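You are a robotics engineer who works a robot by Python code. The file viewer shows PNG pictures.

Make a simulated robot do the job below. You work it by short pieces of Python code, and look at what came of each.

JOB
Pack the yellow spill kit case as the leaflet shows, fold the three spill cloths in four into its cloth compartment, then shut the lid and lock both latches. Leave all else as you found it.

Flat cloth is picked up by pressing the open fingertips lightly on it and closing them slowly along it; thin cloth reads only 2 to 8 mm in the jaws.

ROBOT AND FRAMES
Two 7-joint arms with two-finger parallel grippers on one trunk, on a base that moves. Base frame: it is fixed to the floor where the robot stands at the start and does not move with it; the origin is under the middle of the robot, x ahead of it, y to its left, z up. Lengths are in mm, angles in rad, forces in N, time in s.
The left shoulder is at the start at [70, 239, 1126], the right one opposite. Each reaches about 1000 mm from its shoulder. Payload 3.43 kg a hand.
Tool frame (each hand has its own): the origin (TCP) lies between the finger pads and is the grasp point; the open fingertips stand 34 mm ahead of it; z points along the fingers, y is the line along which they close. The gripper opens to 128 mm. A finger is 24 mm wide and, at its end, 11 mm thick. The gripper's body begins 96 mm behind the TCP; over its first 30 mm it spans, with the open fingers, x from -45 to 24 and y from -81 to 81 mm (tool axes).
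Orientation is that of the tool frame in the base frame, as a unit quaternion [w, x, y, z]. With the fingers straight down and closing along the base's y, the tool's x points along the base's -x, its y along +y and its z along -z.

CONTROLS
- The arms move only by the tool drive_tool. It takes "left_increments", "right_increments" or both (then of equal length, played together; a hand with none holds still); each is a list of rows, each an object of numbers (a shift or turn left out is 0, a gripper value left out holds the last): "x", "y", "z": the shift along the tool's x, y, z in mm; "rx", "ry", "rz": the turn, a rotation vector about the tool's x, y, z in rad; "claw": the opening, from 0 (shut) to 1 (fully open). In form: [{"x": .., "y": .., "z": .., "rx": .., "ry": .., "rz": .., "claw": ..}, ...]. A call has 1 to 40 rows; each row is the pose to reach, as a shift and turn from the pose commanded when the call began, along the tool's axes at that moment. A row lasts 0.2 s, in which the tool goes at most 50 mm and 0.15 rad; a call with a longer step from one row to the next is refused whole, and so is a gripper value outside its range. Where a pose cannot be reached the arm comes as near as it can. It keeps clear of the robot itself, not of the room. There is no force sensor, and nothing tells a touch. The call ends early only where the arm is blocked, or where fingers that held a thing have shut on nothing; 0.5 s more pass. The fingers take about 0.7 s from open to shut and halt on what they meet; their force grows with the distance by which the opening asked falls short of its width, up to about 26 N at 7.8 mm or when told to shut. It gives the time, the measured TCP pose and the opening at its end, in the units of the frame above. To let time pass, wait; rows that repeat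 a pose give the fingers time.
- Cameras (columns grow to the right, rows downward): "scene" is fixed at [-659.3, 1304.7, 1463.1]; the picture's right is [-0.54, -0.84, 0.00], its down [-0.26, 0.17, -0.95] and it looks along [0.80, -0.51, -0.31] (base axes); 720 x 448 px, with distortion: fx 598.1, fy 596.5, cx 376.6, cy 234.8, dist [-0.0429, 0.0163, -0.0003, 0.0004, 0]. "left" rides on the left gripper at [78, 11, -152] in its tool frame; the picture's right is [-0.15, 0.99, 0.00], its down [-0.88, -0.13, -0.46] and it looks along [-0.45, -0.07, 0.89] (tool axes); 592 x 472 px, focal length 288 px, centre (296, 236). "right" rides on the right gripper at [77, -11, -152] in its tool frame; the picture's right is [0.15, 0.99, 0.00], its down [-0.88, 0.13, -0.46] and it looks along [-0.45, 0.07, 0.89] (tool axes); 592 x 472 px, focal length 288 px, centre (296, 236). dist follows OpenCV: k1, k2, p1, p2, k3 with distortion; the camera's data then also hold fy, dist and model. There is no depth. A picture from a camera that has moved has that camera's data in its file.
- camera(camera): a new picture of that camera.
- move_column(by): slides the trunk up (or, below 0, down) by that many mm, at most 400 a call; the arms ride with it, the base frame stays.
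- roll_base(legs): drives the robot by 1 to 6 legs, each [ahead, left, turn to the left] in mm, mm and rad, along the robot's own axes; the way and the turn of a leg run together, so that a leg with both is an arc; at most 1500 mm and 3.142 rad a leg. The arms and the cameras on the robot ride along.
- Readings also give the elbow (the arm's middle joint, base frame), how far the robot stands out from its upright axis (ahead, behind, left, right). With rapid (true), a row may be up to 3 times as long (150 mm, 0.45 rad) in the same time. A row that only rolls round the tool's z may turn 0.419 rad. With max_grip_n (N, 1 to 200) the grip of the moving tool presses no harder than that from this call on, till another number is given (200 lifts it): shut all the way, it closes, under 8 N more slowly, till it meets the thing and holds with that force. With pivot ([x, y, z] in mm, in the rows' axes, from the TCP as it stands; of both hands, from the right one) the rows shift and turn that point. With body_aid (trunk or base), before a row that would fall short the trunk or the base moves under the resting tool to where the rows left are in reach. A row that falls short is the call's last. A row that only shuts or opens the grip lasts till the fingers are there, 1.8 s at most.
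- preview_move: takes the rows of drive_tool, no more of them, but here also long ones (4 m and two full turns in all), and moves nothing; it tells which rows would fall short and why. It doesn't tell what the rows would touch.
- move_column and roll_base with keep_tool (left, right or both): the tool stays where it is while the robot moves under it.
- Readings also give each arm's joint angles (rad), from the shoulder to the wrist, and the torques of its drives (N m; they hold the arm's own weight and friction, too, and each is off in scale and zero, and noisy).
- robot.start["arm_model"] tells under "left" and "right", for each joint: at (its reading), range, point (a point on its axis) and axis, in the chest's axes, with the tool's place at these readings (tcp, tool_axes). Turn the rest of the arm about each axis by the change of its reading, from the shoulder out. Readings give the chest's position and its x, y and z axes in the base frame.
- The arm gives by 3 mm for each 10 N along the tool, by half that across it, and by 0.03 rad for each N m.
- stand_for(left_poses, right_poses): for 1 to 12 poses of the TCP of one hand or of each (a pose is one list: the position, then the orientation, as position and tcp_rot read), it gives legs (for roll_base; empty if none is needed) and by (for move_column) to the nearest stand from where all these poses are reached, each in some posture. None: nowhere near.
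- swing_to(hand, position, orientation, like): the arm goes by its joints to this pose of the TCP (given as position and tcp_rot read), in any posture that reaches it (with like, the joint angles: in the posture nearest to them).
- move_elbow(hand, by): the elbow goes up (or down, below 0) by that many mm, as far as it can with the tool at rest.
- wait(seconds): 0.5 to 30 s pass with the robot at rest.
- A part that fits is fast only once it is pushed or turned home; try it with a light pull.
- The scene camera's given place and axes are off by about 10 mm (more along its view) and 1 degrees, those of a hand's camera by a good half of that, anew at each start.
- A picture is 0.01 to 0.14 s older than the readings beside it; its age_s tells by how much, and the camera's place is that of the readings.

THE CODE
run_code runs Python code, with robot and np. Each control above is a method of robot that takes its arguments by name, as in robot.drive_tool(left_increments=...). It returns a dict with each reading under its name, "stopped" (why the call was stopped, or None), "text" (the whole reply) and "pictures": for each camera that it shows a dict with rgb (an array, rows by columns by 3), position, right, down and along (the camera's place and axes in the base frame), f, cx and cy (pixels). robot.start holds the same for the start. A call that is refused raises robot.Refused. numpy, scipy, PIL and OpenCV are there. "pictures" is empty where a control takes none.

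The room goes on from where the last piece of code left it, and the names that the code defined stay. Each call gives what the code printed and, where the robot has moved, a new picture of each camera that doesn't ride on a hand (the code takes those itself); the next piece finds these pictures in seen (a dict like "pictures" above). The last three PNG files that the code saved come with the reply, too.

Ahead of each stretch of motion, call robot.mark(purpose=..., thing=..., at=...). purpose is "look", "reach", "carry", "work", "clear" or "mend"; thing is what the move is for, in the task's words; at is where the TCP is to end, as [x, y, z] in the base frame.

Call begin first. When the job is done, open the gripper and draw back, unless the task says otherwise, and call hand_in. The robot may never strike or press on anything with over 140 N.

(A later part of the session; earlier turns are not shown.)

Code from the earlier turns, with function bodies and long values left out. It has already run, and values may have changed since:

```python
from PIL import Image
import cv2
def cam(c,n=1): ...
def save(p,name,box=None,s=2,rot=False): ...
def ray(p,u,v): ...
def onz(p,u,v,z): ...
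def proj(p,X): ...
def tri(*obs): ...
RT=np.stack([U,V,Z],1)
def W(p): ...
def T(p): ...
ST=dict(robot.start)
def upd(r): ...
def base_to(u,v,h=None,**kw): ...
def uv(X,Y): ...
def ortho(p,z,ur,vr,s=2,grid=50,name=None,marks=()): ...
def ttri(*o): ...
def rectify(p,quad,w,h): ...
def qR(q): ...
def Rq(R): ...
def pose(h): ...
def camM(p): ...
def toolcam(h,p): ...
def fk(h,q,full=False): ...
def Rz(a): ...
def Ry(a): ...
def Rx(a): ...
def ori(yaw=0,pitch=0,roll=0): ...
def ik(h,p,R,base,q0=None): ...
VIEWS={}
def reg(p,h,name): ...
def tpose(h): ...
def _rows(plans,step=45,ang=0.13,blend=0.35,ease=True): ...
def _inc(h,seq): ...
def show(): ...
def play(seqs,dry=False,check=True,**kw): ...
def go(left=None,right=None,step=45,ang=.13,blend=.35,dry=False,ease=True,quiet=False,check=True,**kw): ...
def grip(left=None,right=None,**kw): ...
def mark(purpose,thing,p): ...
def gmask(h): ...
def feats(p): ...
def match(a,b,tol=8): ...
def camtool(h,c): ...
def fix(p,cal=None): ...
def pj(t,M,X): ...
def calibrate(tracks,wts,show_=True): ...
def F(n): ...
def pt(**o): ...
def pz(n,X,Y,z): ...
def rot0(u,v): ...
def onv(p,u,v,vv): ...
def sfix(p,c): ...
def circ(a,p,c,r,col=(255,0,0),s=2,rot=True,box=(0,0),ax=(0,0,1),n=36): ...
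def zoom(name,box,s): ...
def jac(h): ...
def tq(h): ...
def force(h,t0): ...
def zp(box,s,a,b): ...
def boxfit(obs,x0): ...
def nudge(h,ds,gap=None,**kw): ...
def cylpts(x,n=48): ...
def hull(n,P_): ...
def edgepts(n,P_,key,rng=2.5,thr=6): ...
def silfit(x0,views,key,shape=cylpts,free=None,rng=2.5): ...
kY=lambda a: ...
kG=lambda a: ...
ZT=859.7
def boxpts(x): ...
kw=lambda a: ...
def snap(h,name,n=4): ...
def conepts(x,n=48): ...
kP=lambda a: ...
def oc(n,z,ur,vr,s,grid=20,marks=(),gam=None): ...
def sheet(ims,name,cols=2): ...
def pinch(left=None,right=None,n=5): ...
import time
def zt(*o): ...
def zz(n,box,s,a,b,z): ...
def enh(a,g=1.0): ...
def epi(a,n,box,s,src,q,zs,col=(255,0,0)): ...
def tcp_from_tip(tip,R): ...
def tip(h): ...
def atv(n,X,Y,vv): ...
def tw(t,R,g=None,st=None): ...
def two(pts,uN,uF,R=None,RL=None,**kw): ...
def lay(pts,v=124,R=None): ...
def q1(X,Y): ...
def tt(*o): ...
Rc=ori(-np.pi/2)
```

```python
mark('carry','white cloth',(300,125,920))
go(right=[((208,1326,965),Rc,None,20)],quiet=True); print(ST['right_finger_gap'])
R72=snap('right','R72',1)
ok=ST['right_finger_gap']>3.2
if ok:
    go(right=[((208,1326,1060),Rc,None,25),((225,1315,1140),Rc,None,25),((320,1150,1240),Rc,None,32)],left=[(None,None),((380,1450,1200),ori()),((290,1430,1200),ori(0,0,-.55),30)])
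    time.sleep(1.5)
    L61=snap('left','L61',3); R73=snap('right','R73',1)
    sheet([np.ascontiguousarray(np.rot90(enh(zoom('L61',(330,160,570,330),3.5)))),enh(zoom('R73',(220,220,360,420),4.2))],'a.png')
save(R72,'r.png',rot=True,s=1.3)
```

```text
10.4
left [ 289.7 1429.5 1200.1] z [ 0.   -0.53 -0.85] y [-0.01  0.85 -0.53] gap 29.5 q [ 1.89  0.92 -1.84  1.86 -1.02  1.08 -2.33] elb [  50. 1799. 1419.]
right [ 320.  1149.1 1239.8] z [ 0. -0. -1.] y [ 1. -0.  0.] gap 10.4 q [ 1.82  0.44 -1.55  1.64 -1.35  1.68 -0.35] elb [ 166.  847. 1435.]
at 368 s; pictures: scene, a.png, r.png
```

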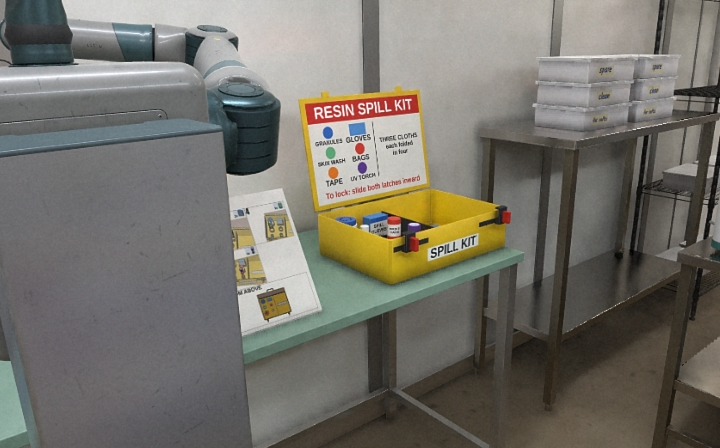

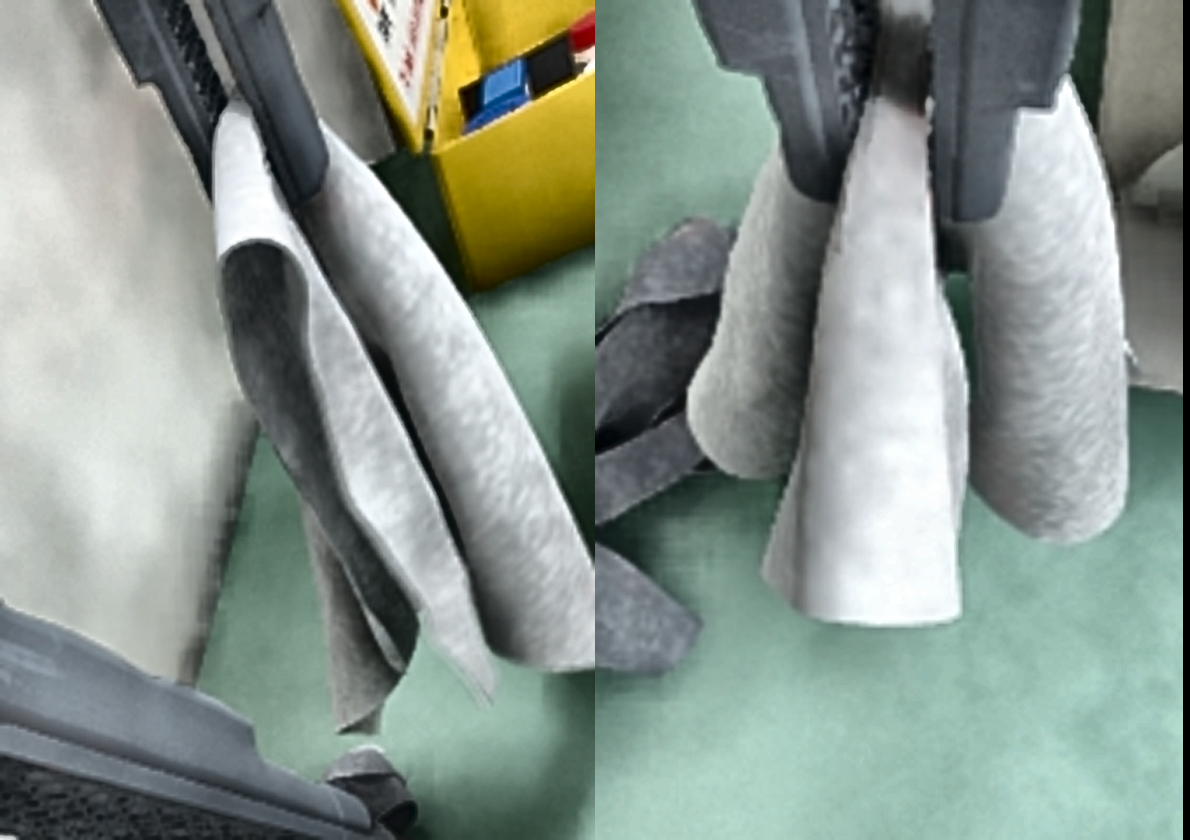

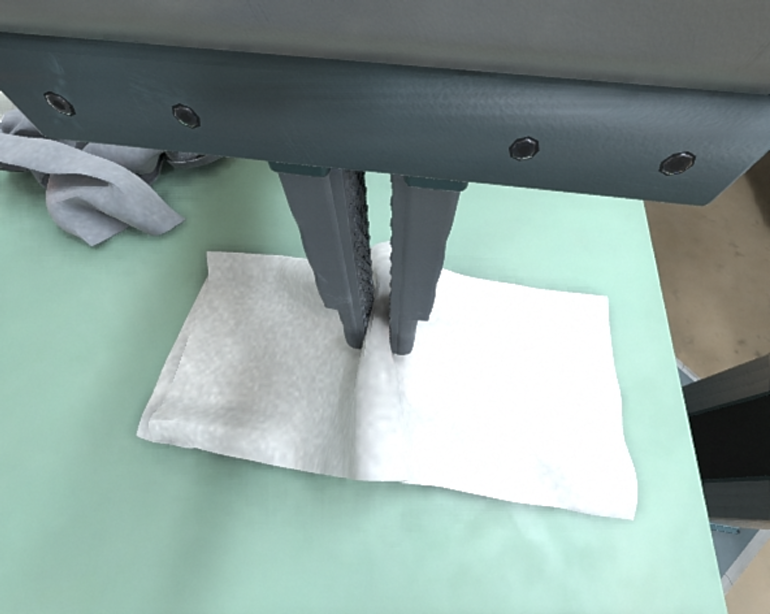

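```python
L61=snap('left','L61',10)
a=enh(zoom('L61',(350,180,560,350),7)); Image.fromarray(np.ascontiguousarray(np.rot90(a))).save('a.png')
```

```text
at 368 s; pictures: a.png
```

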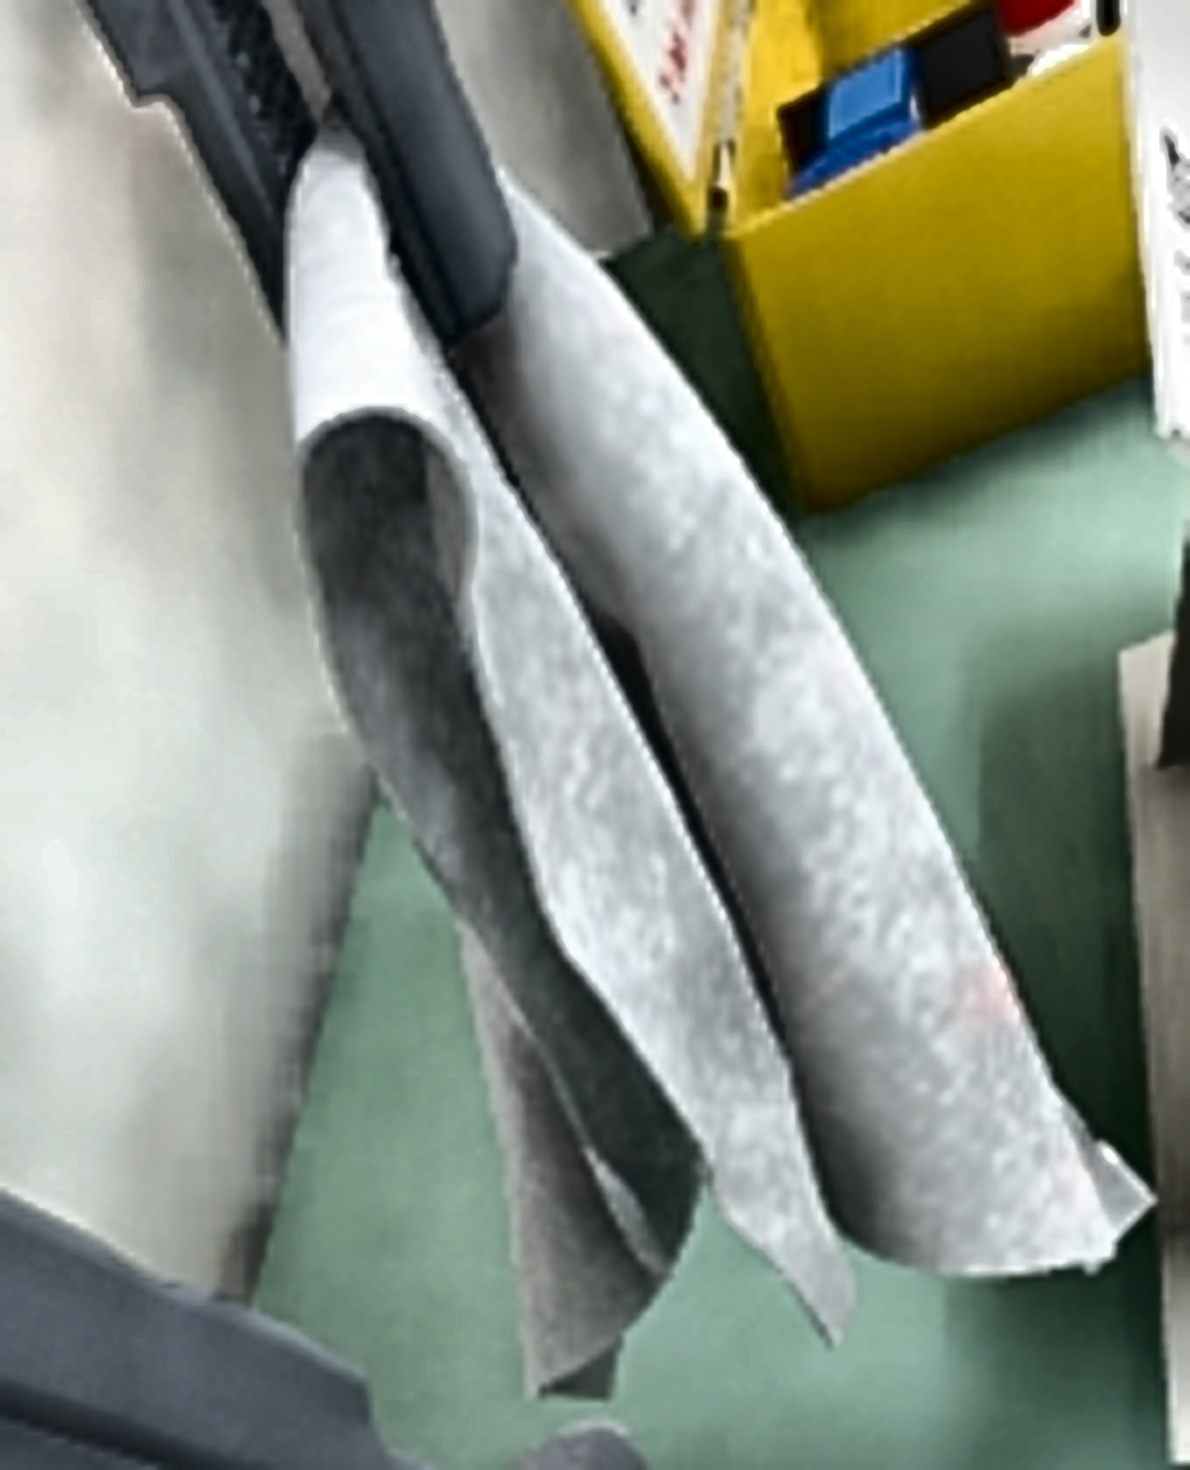

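```python
def inframe(n,pR_old,RR_old,pR_new,RR_new):
    "view n moved along with the cloth (held by a hand that went from old to new pose)"
    q=F(n); A=RT@RR_new@RR_old.T@RT.T; q=dict(q)
    q['position']=W(pR_new)+A@(q['position']-W(pR_old))
    for k in('right','down','along'): q[k]=A@q[k]
    return q
pR0,RR0=tpose('right')
for z in(1010,1030,1050): print(z,zz('L61',(350,180),7,124,835,z),zz('L61',(350,180),7,194,665,z))
cl=RR0.T@(zz('L61',(350,180),7,124,835,1030)-pR0)
mark('mend','white cloth',(270,1300,1040))
yw=-.85; d=np.array([np.cos(yw),np.sin(yw),0]); R=ori(yw,.7)
pR=np.array([315,1275,1240]); RR=ori(-.85); c=pR+RR@cl; print(c)
go(right=[(pR,RR)],left=[tw(c-70*d+[0,0,35],R,44)],step=25,ang=.1)
time.sleep(2.5)
L62=snap('left','L62',3); R74=snap('right','R74',2)
a=enh(zoom('L62',(215,115,385,300),4.5)); w=proj(F('L62'),W(c)); cv2.drawMarker(a,(int((591.5-w[0]-215)*4.5),int((471.5-w[1]-115)*4.5)),(255,0,0),0,14)
sheet([a,enh(zoom('R74',(215,215,385,400),4.5))],'a.png')
```

```text
1010 [ 311.7 1180.3 1010. ] [ 353.  1142.3 1010. ]
1030 [ 305.4 1202.4 1030. ] [ 343.9 1166.9 1030. ]
1050 [ 299.  1224.5 1050. ] [ 334.8 1191.6 1050. ]
[ 268.37 1305.26 1030.3 ]
left [ 207.5 1374.1 1091.4] z [ 0.42 -0.48 -0.77] y [ 0.75  0.66 -0.  ] gap 42.5 q [ 1.7   0.96 -1.96  2.45 -2.3   0.83 -2.21] elb [  48. 1810. 1360.]
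right [ 314.4 1274.8 1239.9] z [-0.  0. -1.] y [0.75 0.66 0.  ] gap 10.3 q [ 1.79  0.17 -1.5   1.47 -1.37  1.69 -0.98] elb [ 194.  957. 1431.]
at 375 s; pictures: scene, a.png
```

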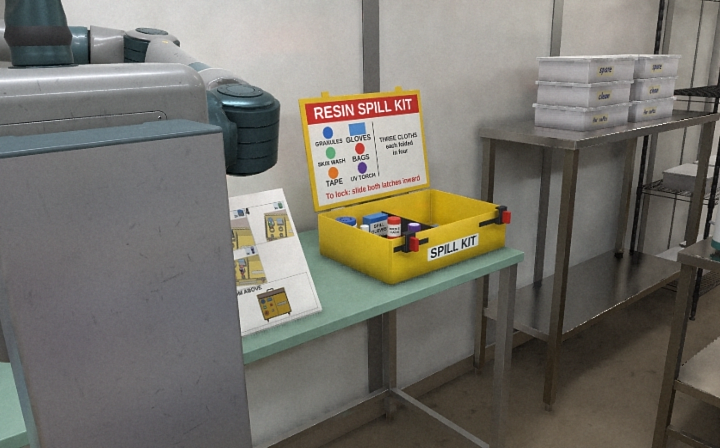

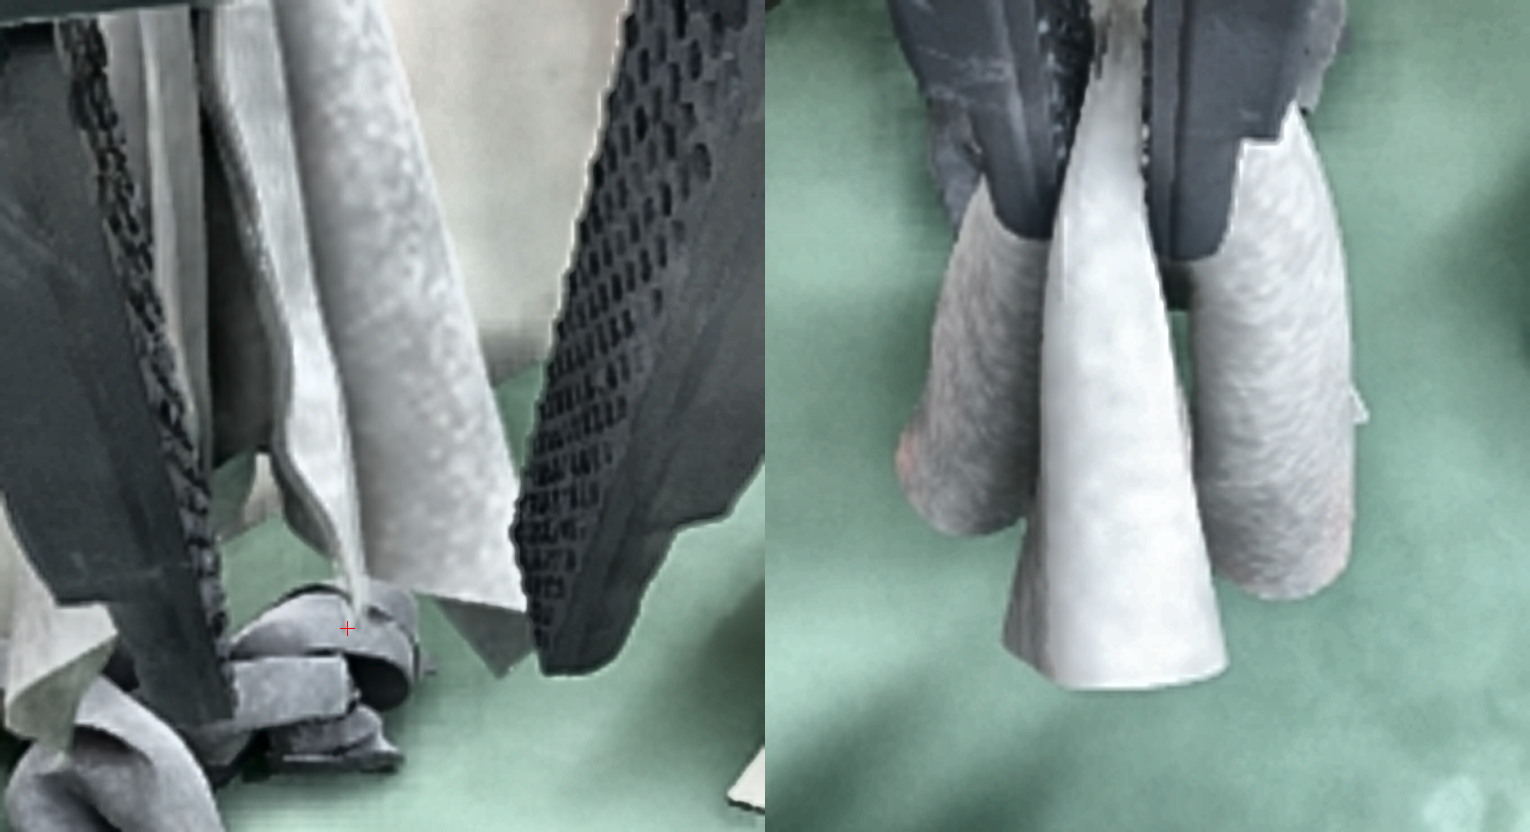

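```python
show()
snap('left','L63',3)
snap('right','R75',3)
save(F('L63'),'/tmp/L63.png',rot=True,s=2)
c=zz('L62',(215,115),4.5,358,622,1030)
print(c, yw, d)
```

```text
left [ 207.5 1374.1 1091.4] z [ 0.42 -0.48 -0.77] y [ 0.75  0.66 -0.  ] gap 42.5 q [ 1.7   0.96 -1.96  2.45 -2.3   0.83 -2.21] elb [  48. 1810. 1360.]
right [ 314.4 1274.8 1239.9] z [-0.  0. -1.] y [0.75 0.66 0.  ] gap 10.3 q [ 1.79  0.17 -1.5   1.47 -1.37  1.69 -0.98] elb [ 194.  957. 1431.]
[ 268.2 1301.5 1030. ] -0.85 [ 0.66 -0.75  0.  ]
at 375 s; pictures: L63.png
```

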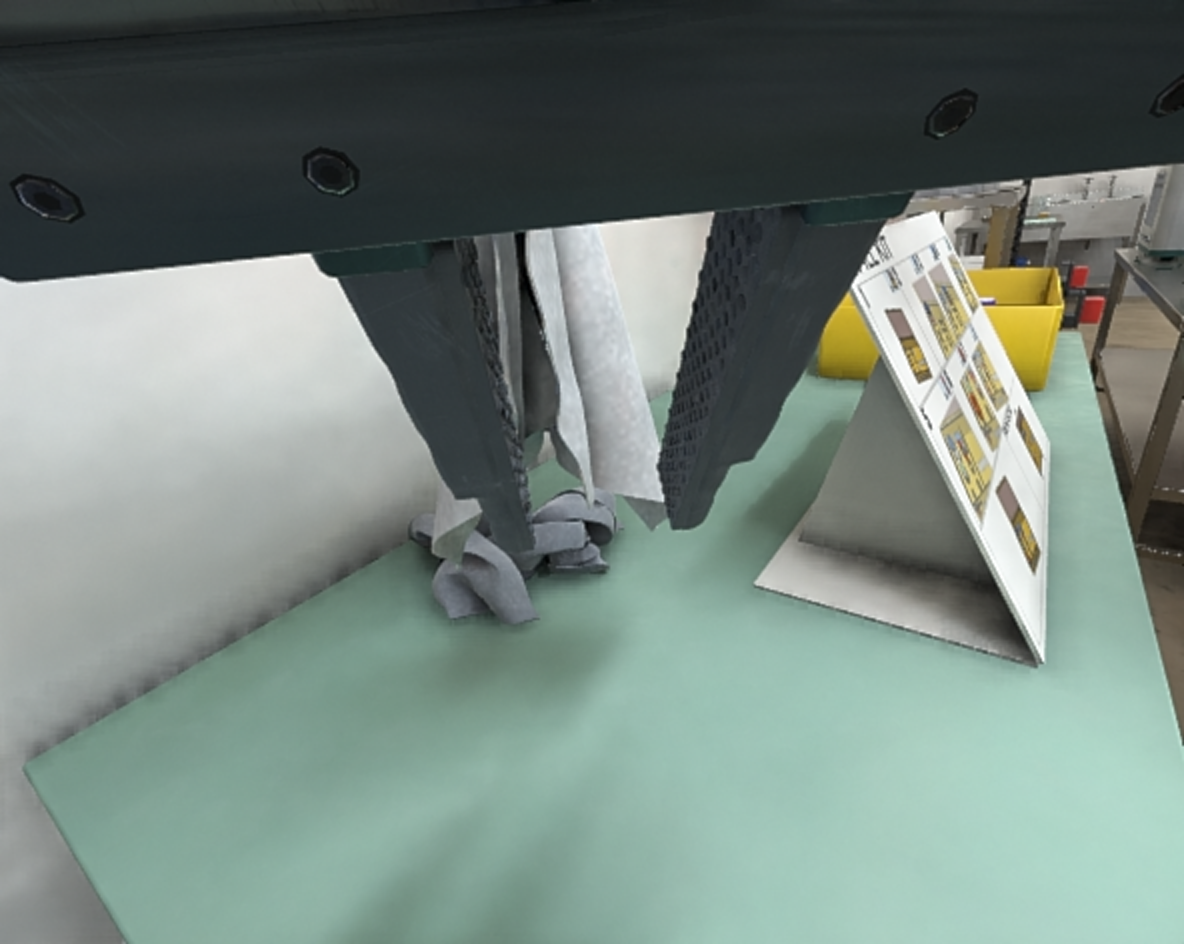

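```python
c=np.array(c)
R=ori(yw,.75)
mark('mend','white spill cloth',tcp_from_tip(c+14*d+[0,0,5],R))
go(left=[tw(c-22*d+[0,0,22],R,34,20),tw(c+14*d+[0,0,5],R,33,14)])
time.sleep(1.5)
snap('left','L64',3)
Image.fromarray(zoom('L64',(215,115,385,290),5)).save('/tmp/L64.png')
snap('right','R76',3)
save(F('R76'),'/tmp/R76.png',rot=True,s=2)
```

```text
left [ 262.5 1308.5 1059.5] z [ 0.45 -0.51 -0.73] y [ 0.75  0.66 -0.  ] gap 32.5 q [ 1.58  0.76 -1.91  2.27 -2.44  0.8  -2.12] elb [ 108. 1751. 1328.]
right [ 314.3 1274.9 1240. ] z [-0.  0. -1.] y [0.75 0.66 0.  ] gap 10.3 q [ 1.79  0.17 -1.5   1.47 -1.37  1.69 -0.98] elb [ 194.  957. 1431.]
at 378 s; pictures: scene, L64.png, R76.png
```

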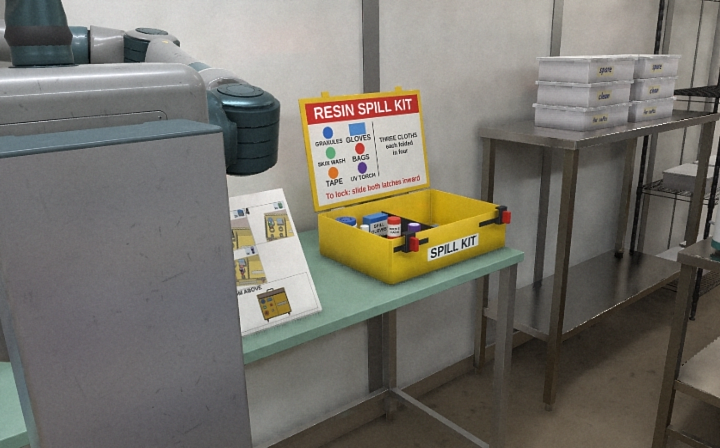

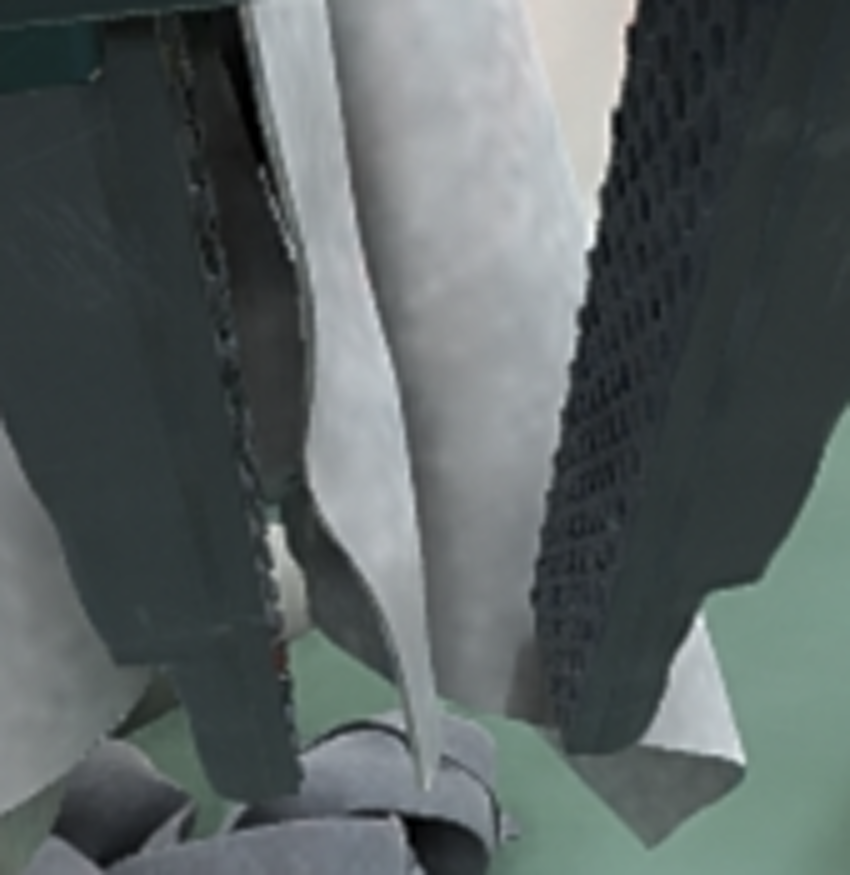

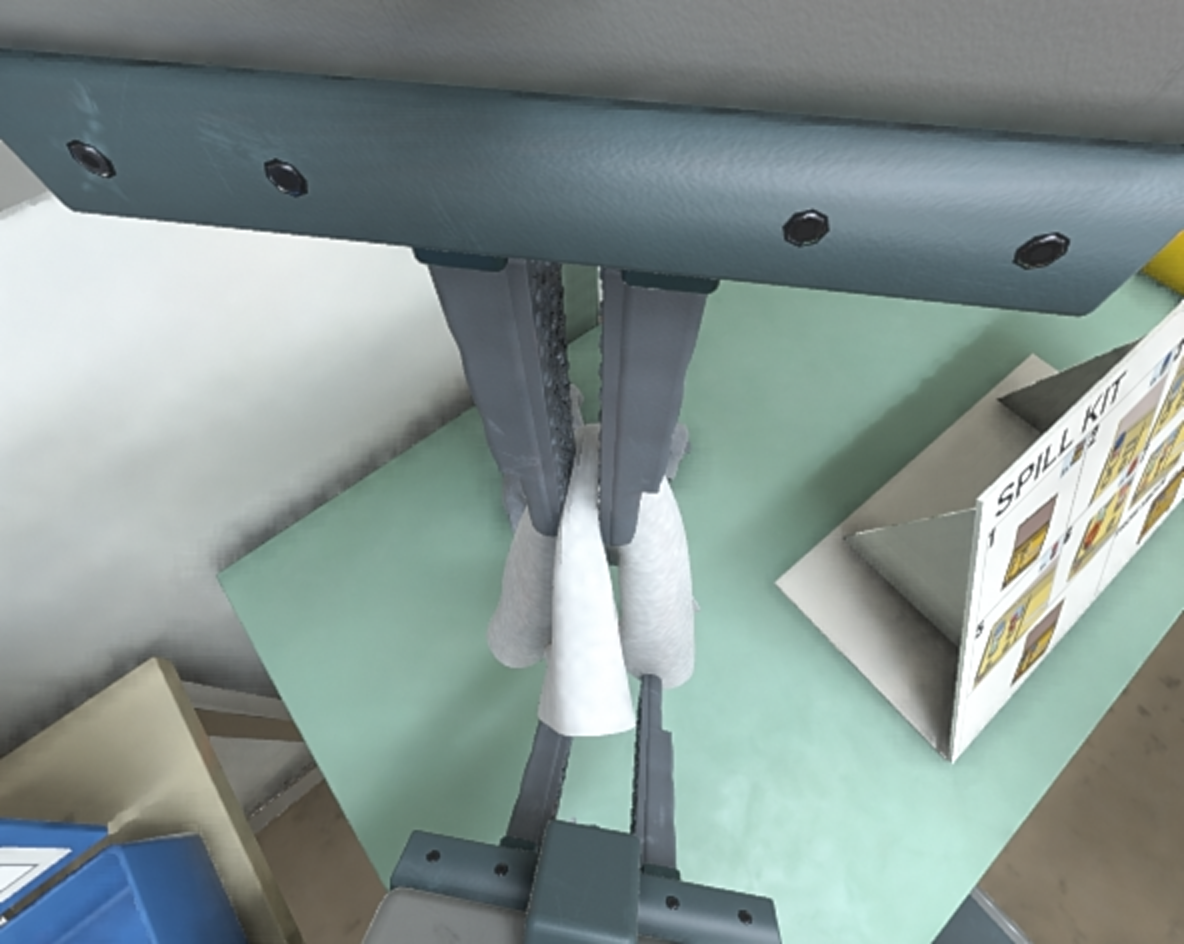

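```python
X,e=zt(('L62',(215,115),4.5,358,622),('L64',(215,115),5,426,790))
print(X,e,tip('left'))
p,Rl=tpose('left')
print(Rl.T@(X-p))
```

```text
[ 265.7 1305.9 1032.1] [0.8, 0.8] [ 277.62 1291.04 1034.57]
[15.64  0.79 22.87]
at 378 s; pictures: none, as the robot has not moved
```

```python
pinch(left=True,n=3)
snap('left','L65',3)
Image.fromarray(zoom('L65',(215,115,385,290),5)).save('/tmp/L65.png')
```

```text
gaps 2.0 10.3 [ 262.1 1308.6 1059.8] [ 314.3 1274.9 1240. ]
at 384 s; pictures: scene, L65.png
```

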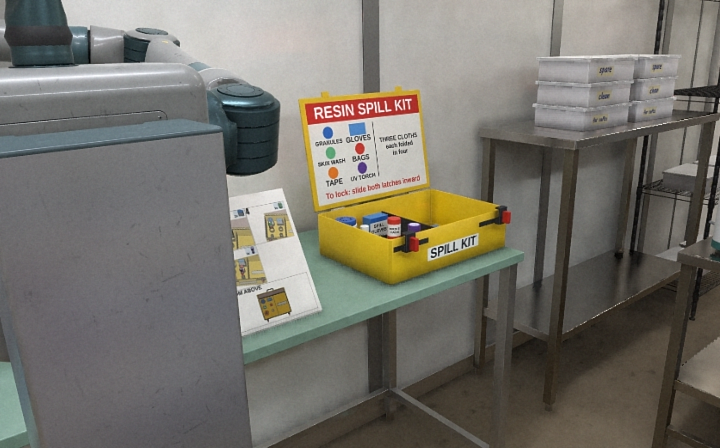

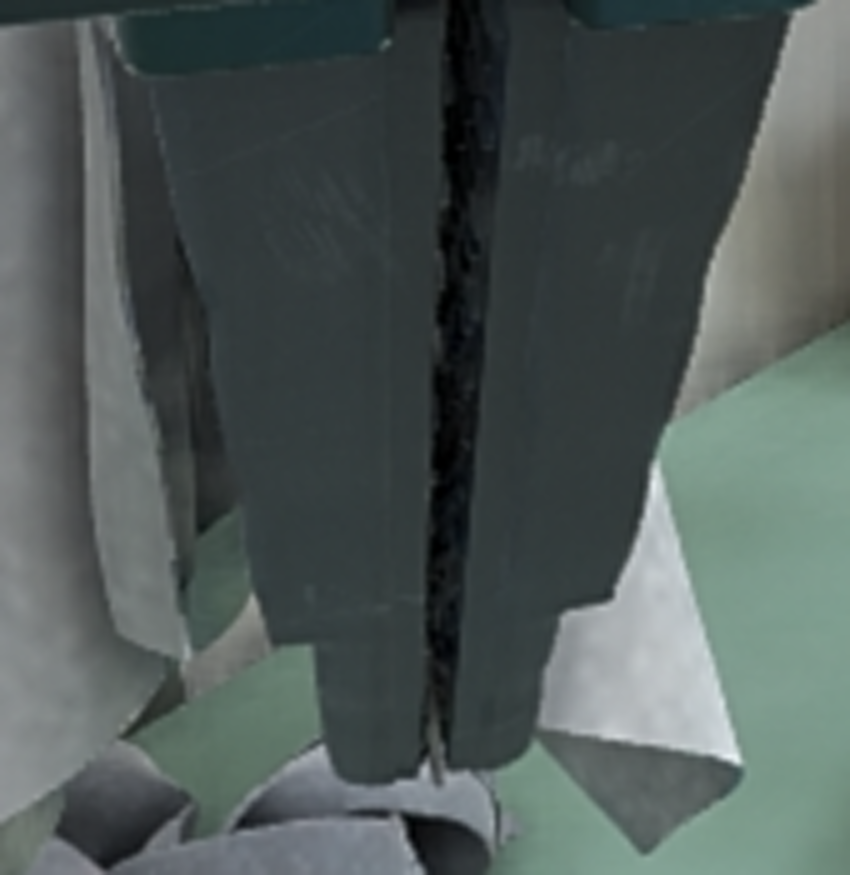

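```python
mark('mend','white spill cloth',(265,1350,1360))
go(left=[tw((285,1390,1090),ori(-.6,.45)),tw((265,1430,1270),ori(-.3,.15))],right=[((290,1262,1250),ori(-.6)),((262,1245,1255),ori(-.3))],step=30)
grip(right=50)
go(left=[((265,1400,1345),ori(0)),((265,1350,1360),ori(0))],right=[((200,1130,1290),ori(.2,.1),60),((130,1040,1270),ori(.8,.3),70)],step=30)
time.sleep(2.5)
snap('left','L66',3); snap('right','R77',3)
save(F('L66'),'/tmp/L66.png',rot=True,s=2)
save(F('R77'),'/tmp/R77.png',rot=True,s=2)
```

```text
left [ 258.1 1428.6 1301. ] z [ 0.14 -0.05 -0.99] y [ 0.31  0.95 -0.  ] gap 5.2 q [ 2.21  0.72 -1.86  1.96 -1.19  1.44 -2.28] elb [  57. 1736. 1534.]
right [ 262.1 1249.9 1258.7] z [ 0.    0.02 -1.  ] y [0.3  0.95 0.02] gap 7.2 q [ 1.79  0.26 -1.42  1.69 -1.34  1.72 -1.38] elb [ 188.  918. 1432.]
gaps 2.0 50.0
left [ 264.6 1349.8 1359.4] z [ 0. -0. -1.] y [-0.  1. -0.] gap 2.0 q [ 2.26  0.47 -1.85  1.68 -0.97  1.56 -2.01] elb [  89. 1644. 1581.]
right [ 130.5 1039.5 1270.2] z [ 0.21  0.21 -0.95] y [-0.72  0.7   0.  ] gap 70.2 q [ 1.73  0.94 -1.16  2.43 -1.3   1.62 -2.4 ] elb [  48.  670. 1393.]
at 396 s; pictures: scene, L66.png, R77.png
```

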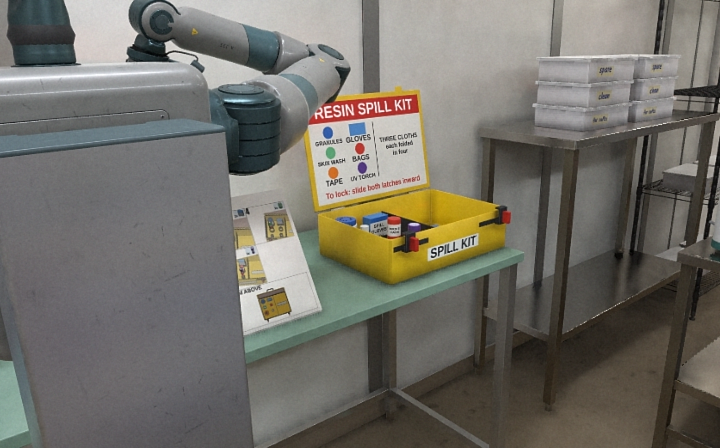

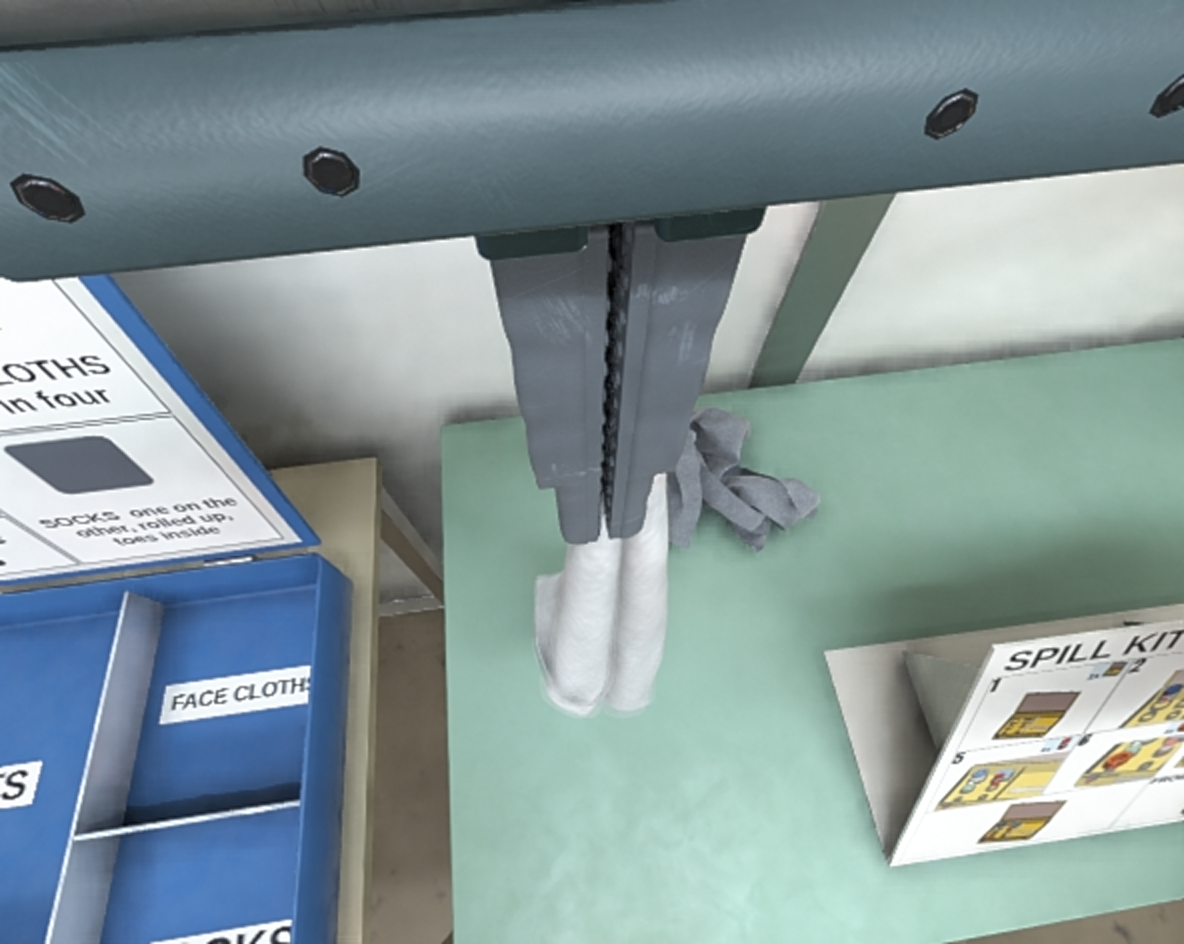

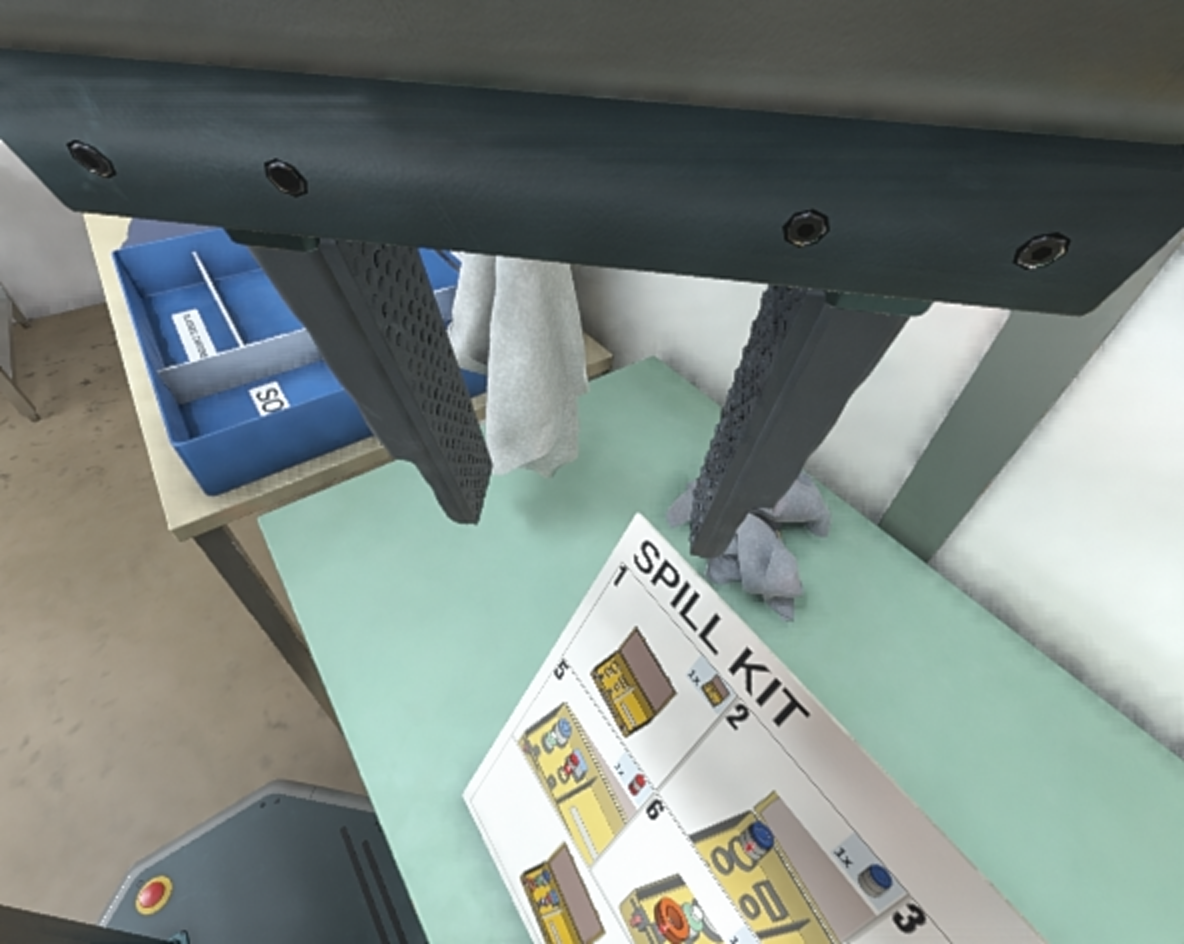

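```python
time.sleep(2.7)
snap('left','L66',3); snap('right','R77',3)
a=zoom('L66',(240,220,370,380),5.5); b=zoom('R77',(200,110,330,270),5.5)
Image.fromarray(np.hstack([a,b])).save('/tmp/z.png')
print([k for k in VIEWS][-60:])
```

```text
['R45', 'L40', 'R46', 'L41', 'R47', 'R48', 'R49', 'R50', 'L42', 'R51', 'L43', 'R52', 'L44', 'R53', 'L45', 'R54', 'L46', 'R55', 'L47', 'R56', 'L48', 'R57', 'L49', 'R58', 'R59', 'L50', 'R60', 'L51', 'R61', 'L52', 'L53', 'R62', 'L54', 'R63', 'R64', 'L55', 'L56', 'R65', 'L57', 'R66', 'L58', 'R67', 'L59', 'R68', 'L60', 'R69', 'R70', 'R71', 'R72', 'L61', 'R73', 'L62', 'R74', 'L63', 'R75', 'L64', 'R76', 'L65', 'L66', 'R77']
at 396 s; pictures: z.png
```

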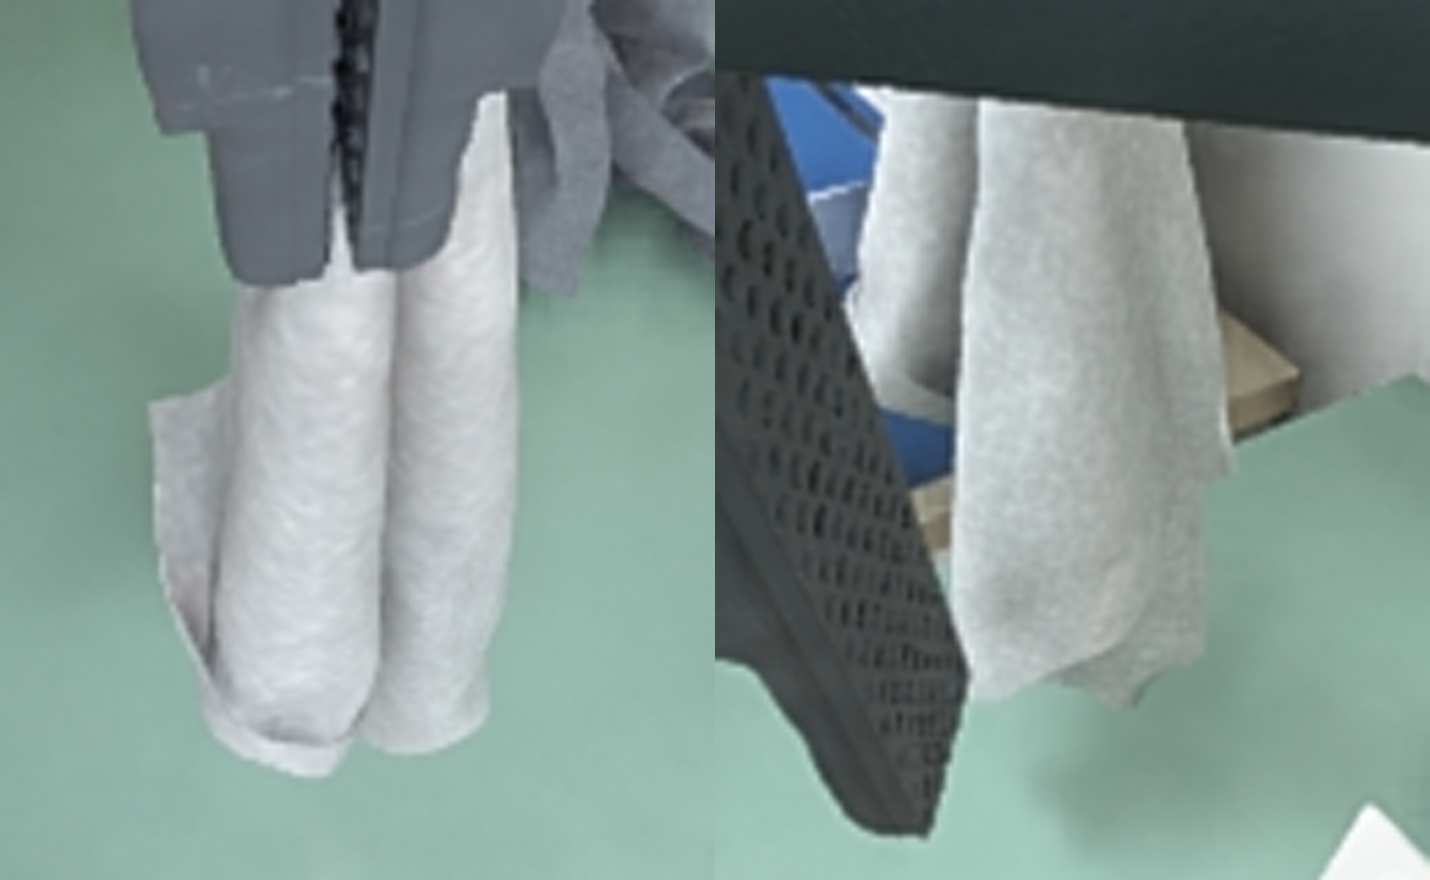

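```python
for z in (940,960,970,980,990,1000,1020):
    print(zz('R77',(200,110),5.5,513,472,z), zz('L66',(240,220),5.5,150,403,z+80))
print(tip('left'))
for n in ['L52','L53','L54','L55','L56','L57']:
    p=F(n); print(n,T(np.array(p['position'])).round(0))
sheet([zoom(n,(150,110,450,400),1.6) for n in ['L53','R62','L54','R63','R64','L55','R65','L56']],'/tmp/s.png',4)
```

```text
[ 401.9 1398.8  940. ] [ 330.2 1389.8 1020. ]
[ 386.6 1378.5  960. ] [ 324.4 1388.7 1040. ]
[ 379.  1368.4  970. ] [ 321.5 1388.1 1050. ]
[ 371.3 1358.2  980. ] [ 318.6 1387.5 1060. ]
[ 363.7 1348.1  990. ] [ 315.7 1387.  1070. ]
[ 356.1 1338.  1000. ] [ 312.8 1386.4 1080. ]
[ 340.8 1317.7 1020. ] [ 307.1 1385.3 1100. ]
[ 264.65 1349.77 1325.4 ]
L52 [ 208. 1435. 1092.]
L53 [ 193. 1362. 1498.]
L54 [ 234. 1290. 1498.]
L55 [ 234. 1291. 1498.]
L56 [ 292. 1453. 1341.]
L57 [ 246. 1304. 1229.]
at 396 s; pictures: s.png
```

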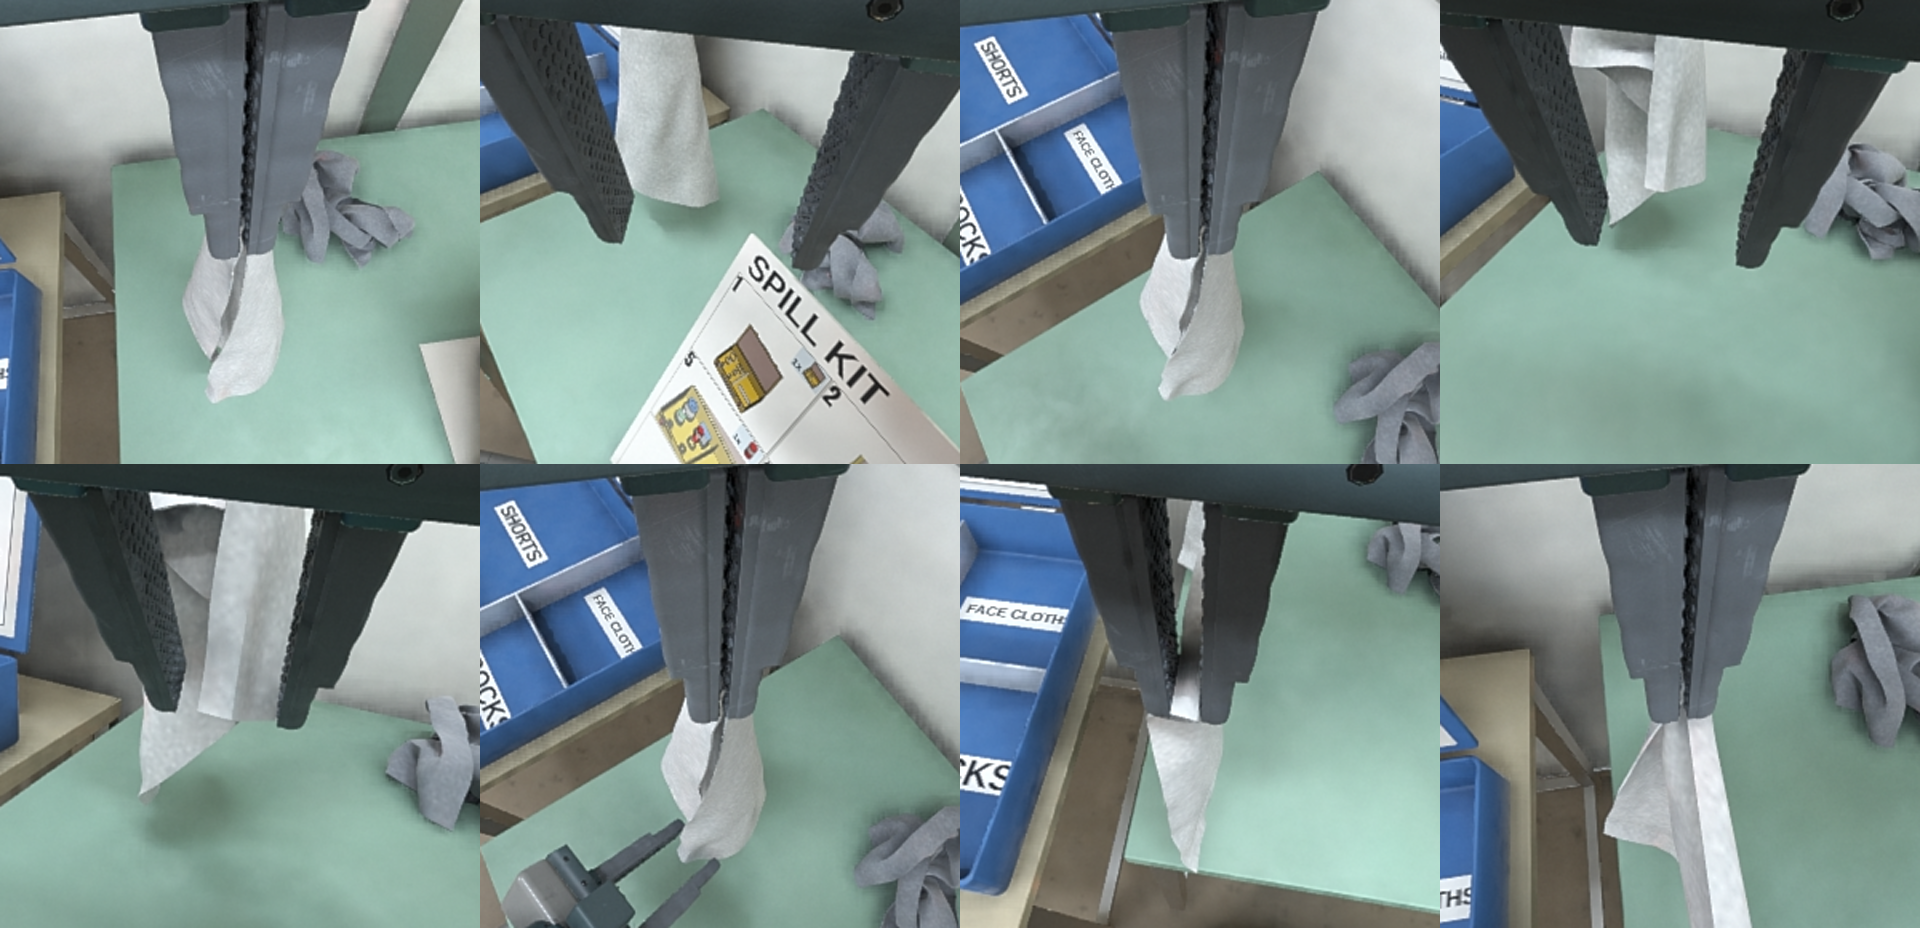

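```python
mark('reach','white spill cloth',(100,1285,1075))
P=(275,1350,1360)
go(left=[(P,ori(1.1)),(P,ori(2.2)),(P,ori(3.25))],right=[((115,1170,1250),ori(.55,.35),60),((100,1260,1170),ori(.3,.45),55),((90,1295,1075),ori(.2,.5),55)],step=30,ang=.14)
time.sleep(2.7)
snap('left','L67',3); snap('right','R78',3)
save(F('L67'),'/tmp/L67.png',rot=True,s=2)
save(F('R78'),'/tmp/R78.png',rot=True,s=2)
```

```text
NOT MOVED: left hand would fall short: row 24, 25 (row 24: joint 6, 7 at its end (1 is at the shoulder); short by 1.0 mm and 1.92 rad; another posture of the arm reaches the last pose; with body_aid the robot looks for a place from which the rows are in reach)
Traceback (most recent call last):
  File "code107", line 3, in <module>
    go(left=[(P,ori(1.1)),(P,ori(2.2)),(P,ori(3.25))],right=[((115,1170,1250),ori(.55,.35),60),((100,1260,1170),ori(.3,.45),55),((90,1295,1075),ori(.2,.5),55)],step=30,ang=.14)
    ~~^^^^^^^^^^^^^^^^^^^^^^^^^^^^^^^^^^^^^^^^^^^^^^^^^^^^^^^^^^^^^^^^^^^^^^^^^^^^^^^^^^^^^^^^^^^^^^^^^^^^^^^^^^^^^^^^^^^^^^^^^^^^^^^^^^^^^^^^^^^^^^^^^^^^^^^^^^^^^^^^^^^^^^^^^^
  File "code10", line 70, in go
    r=play(_rows(plans,step,ang,blend,ease),dry,check,**kw)
  File "code10", line 64, in play
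    if 'short' in t and 'would fall short' in t: print('NOT MOVED:',t); raise RuntimeError('unreachable')
                                                                        ^^^^^^^^^^^^^^^^^^^^^^^^^^^^^^^^^
RuntimeError: unreachable
at 396 s; pictures: scene
```

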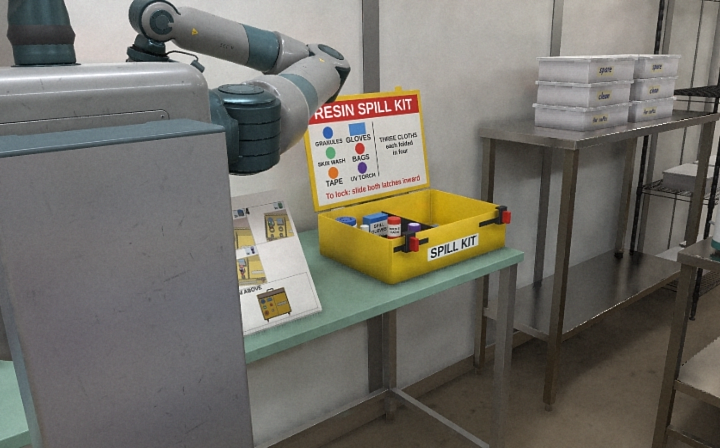

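```python
go(left=[(P,ori(1.05)),(P,ori(2.1)),(P,ori(3.1))],right=[((115,1170,1250),ori(.55,.35),60),((100,1260,1170),ori(.3,.45),55),((85,1305,1075),ori(.2,.5),55)],step=30,ang=.14)
time.sleep(2.7)
snap('left','L67',3); snap('right','R78',3)
save(F('L67'),'/tmp/L67.png',rot=True,s=2)
save(F('R78'),'/tmp/R78.png',rot=True,s=2)
```

```text
left [ 274.8 1349.3 1360.3] z [-0.  0. -1.] y [-0.05 -1.   -0.  ] gap 2.0 q [ 2.47  0.35 -2.22  1.64 -0.74  1.36  0.87] elb [  48. 1600. 1647.]
right [  84.2 1304.6 1075.4] z [ 0.47  0.1  -0.88] y [-0.2   0.98 -0.  ] gap 54.2 q [ 1.61 -0.04 -1.78  2.41 -2.1   1.72 -0.89] elb [ 204. 1046. 1346.]
at 404 s; pictures: scene, L67.png, R78.png
```

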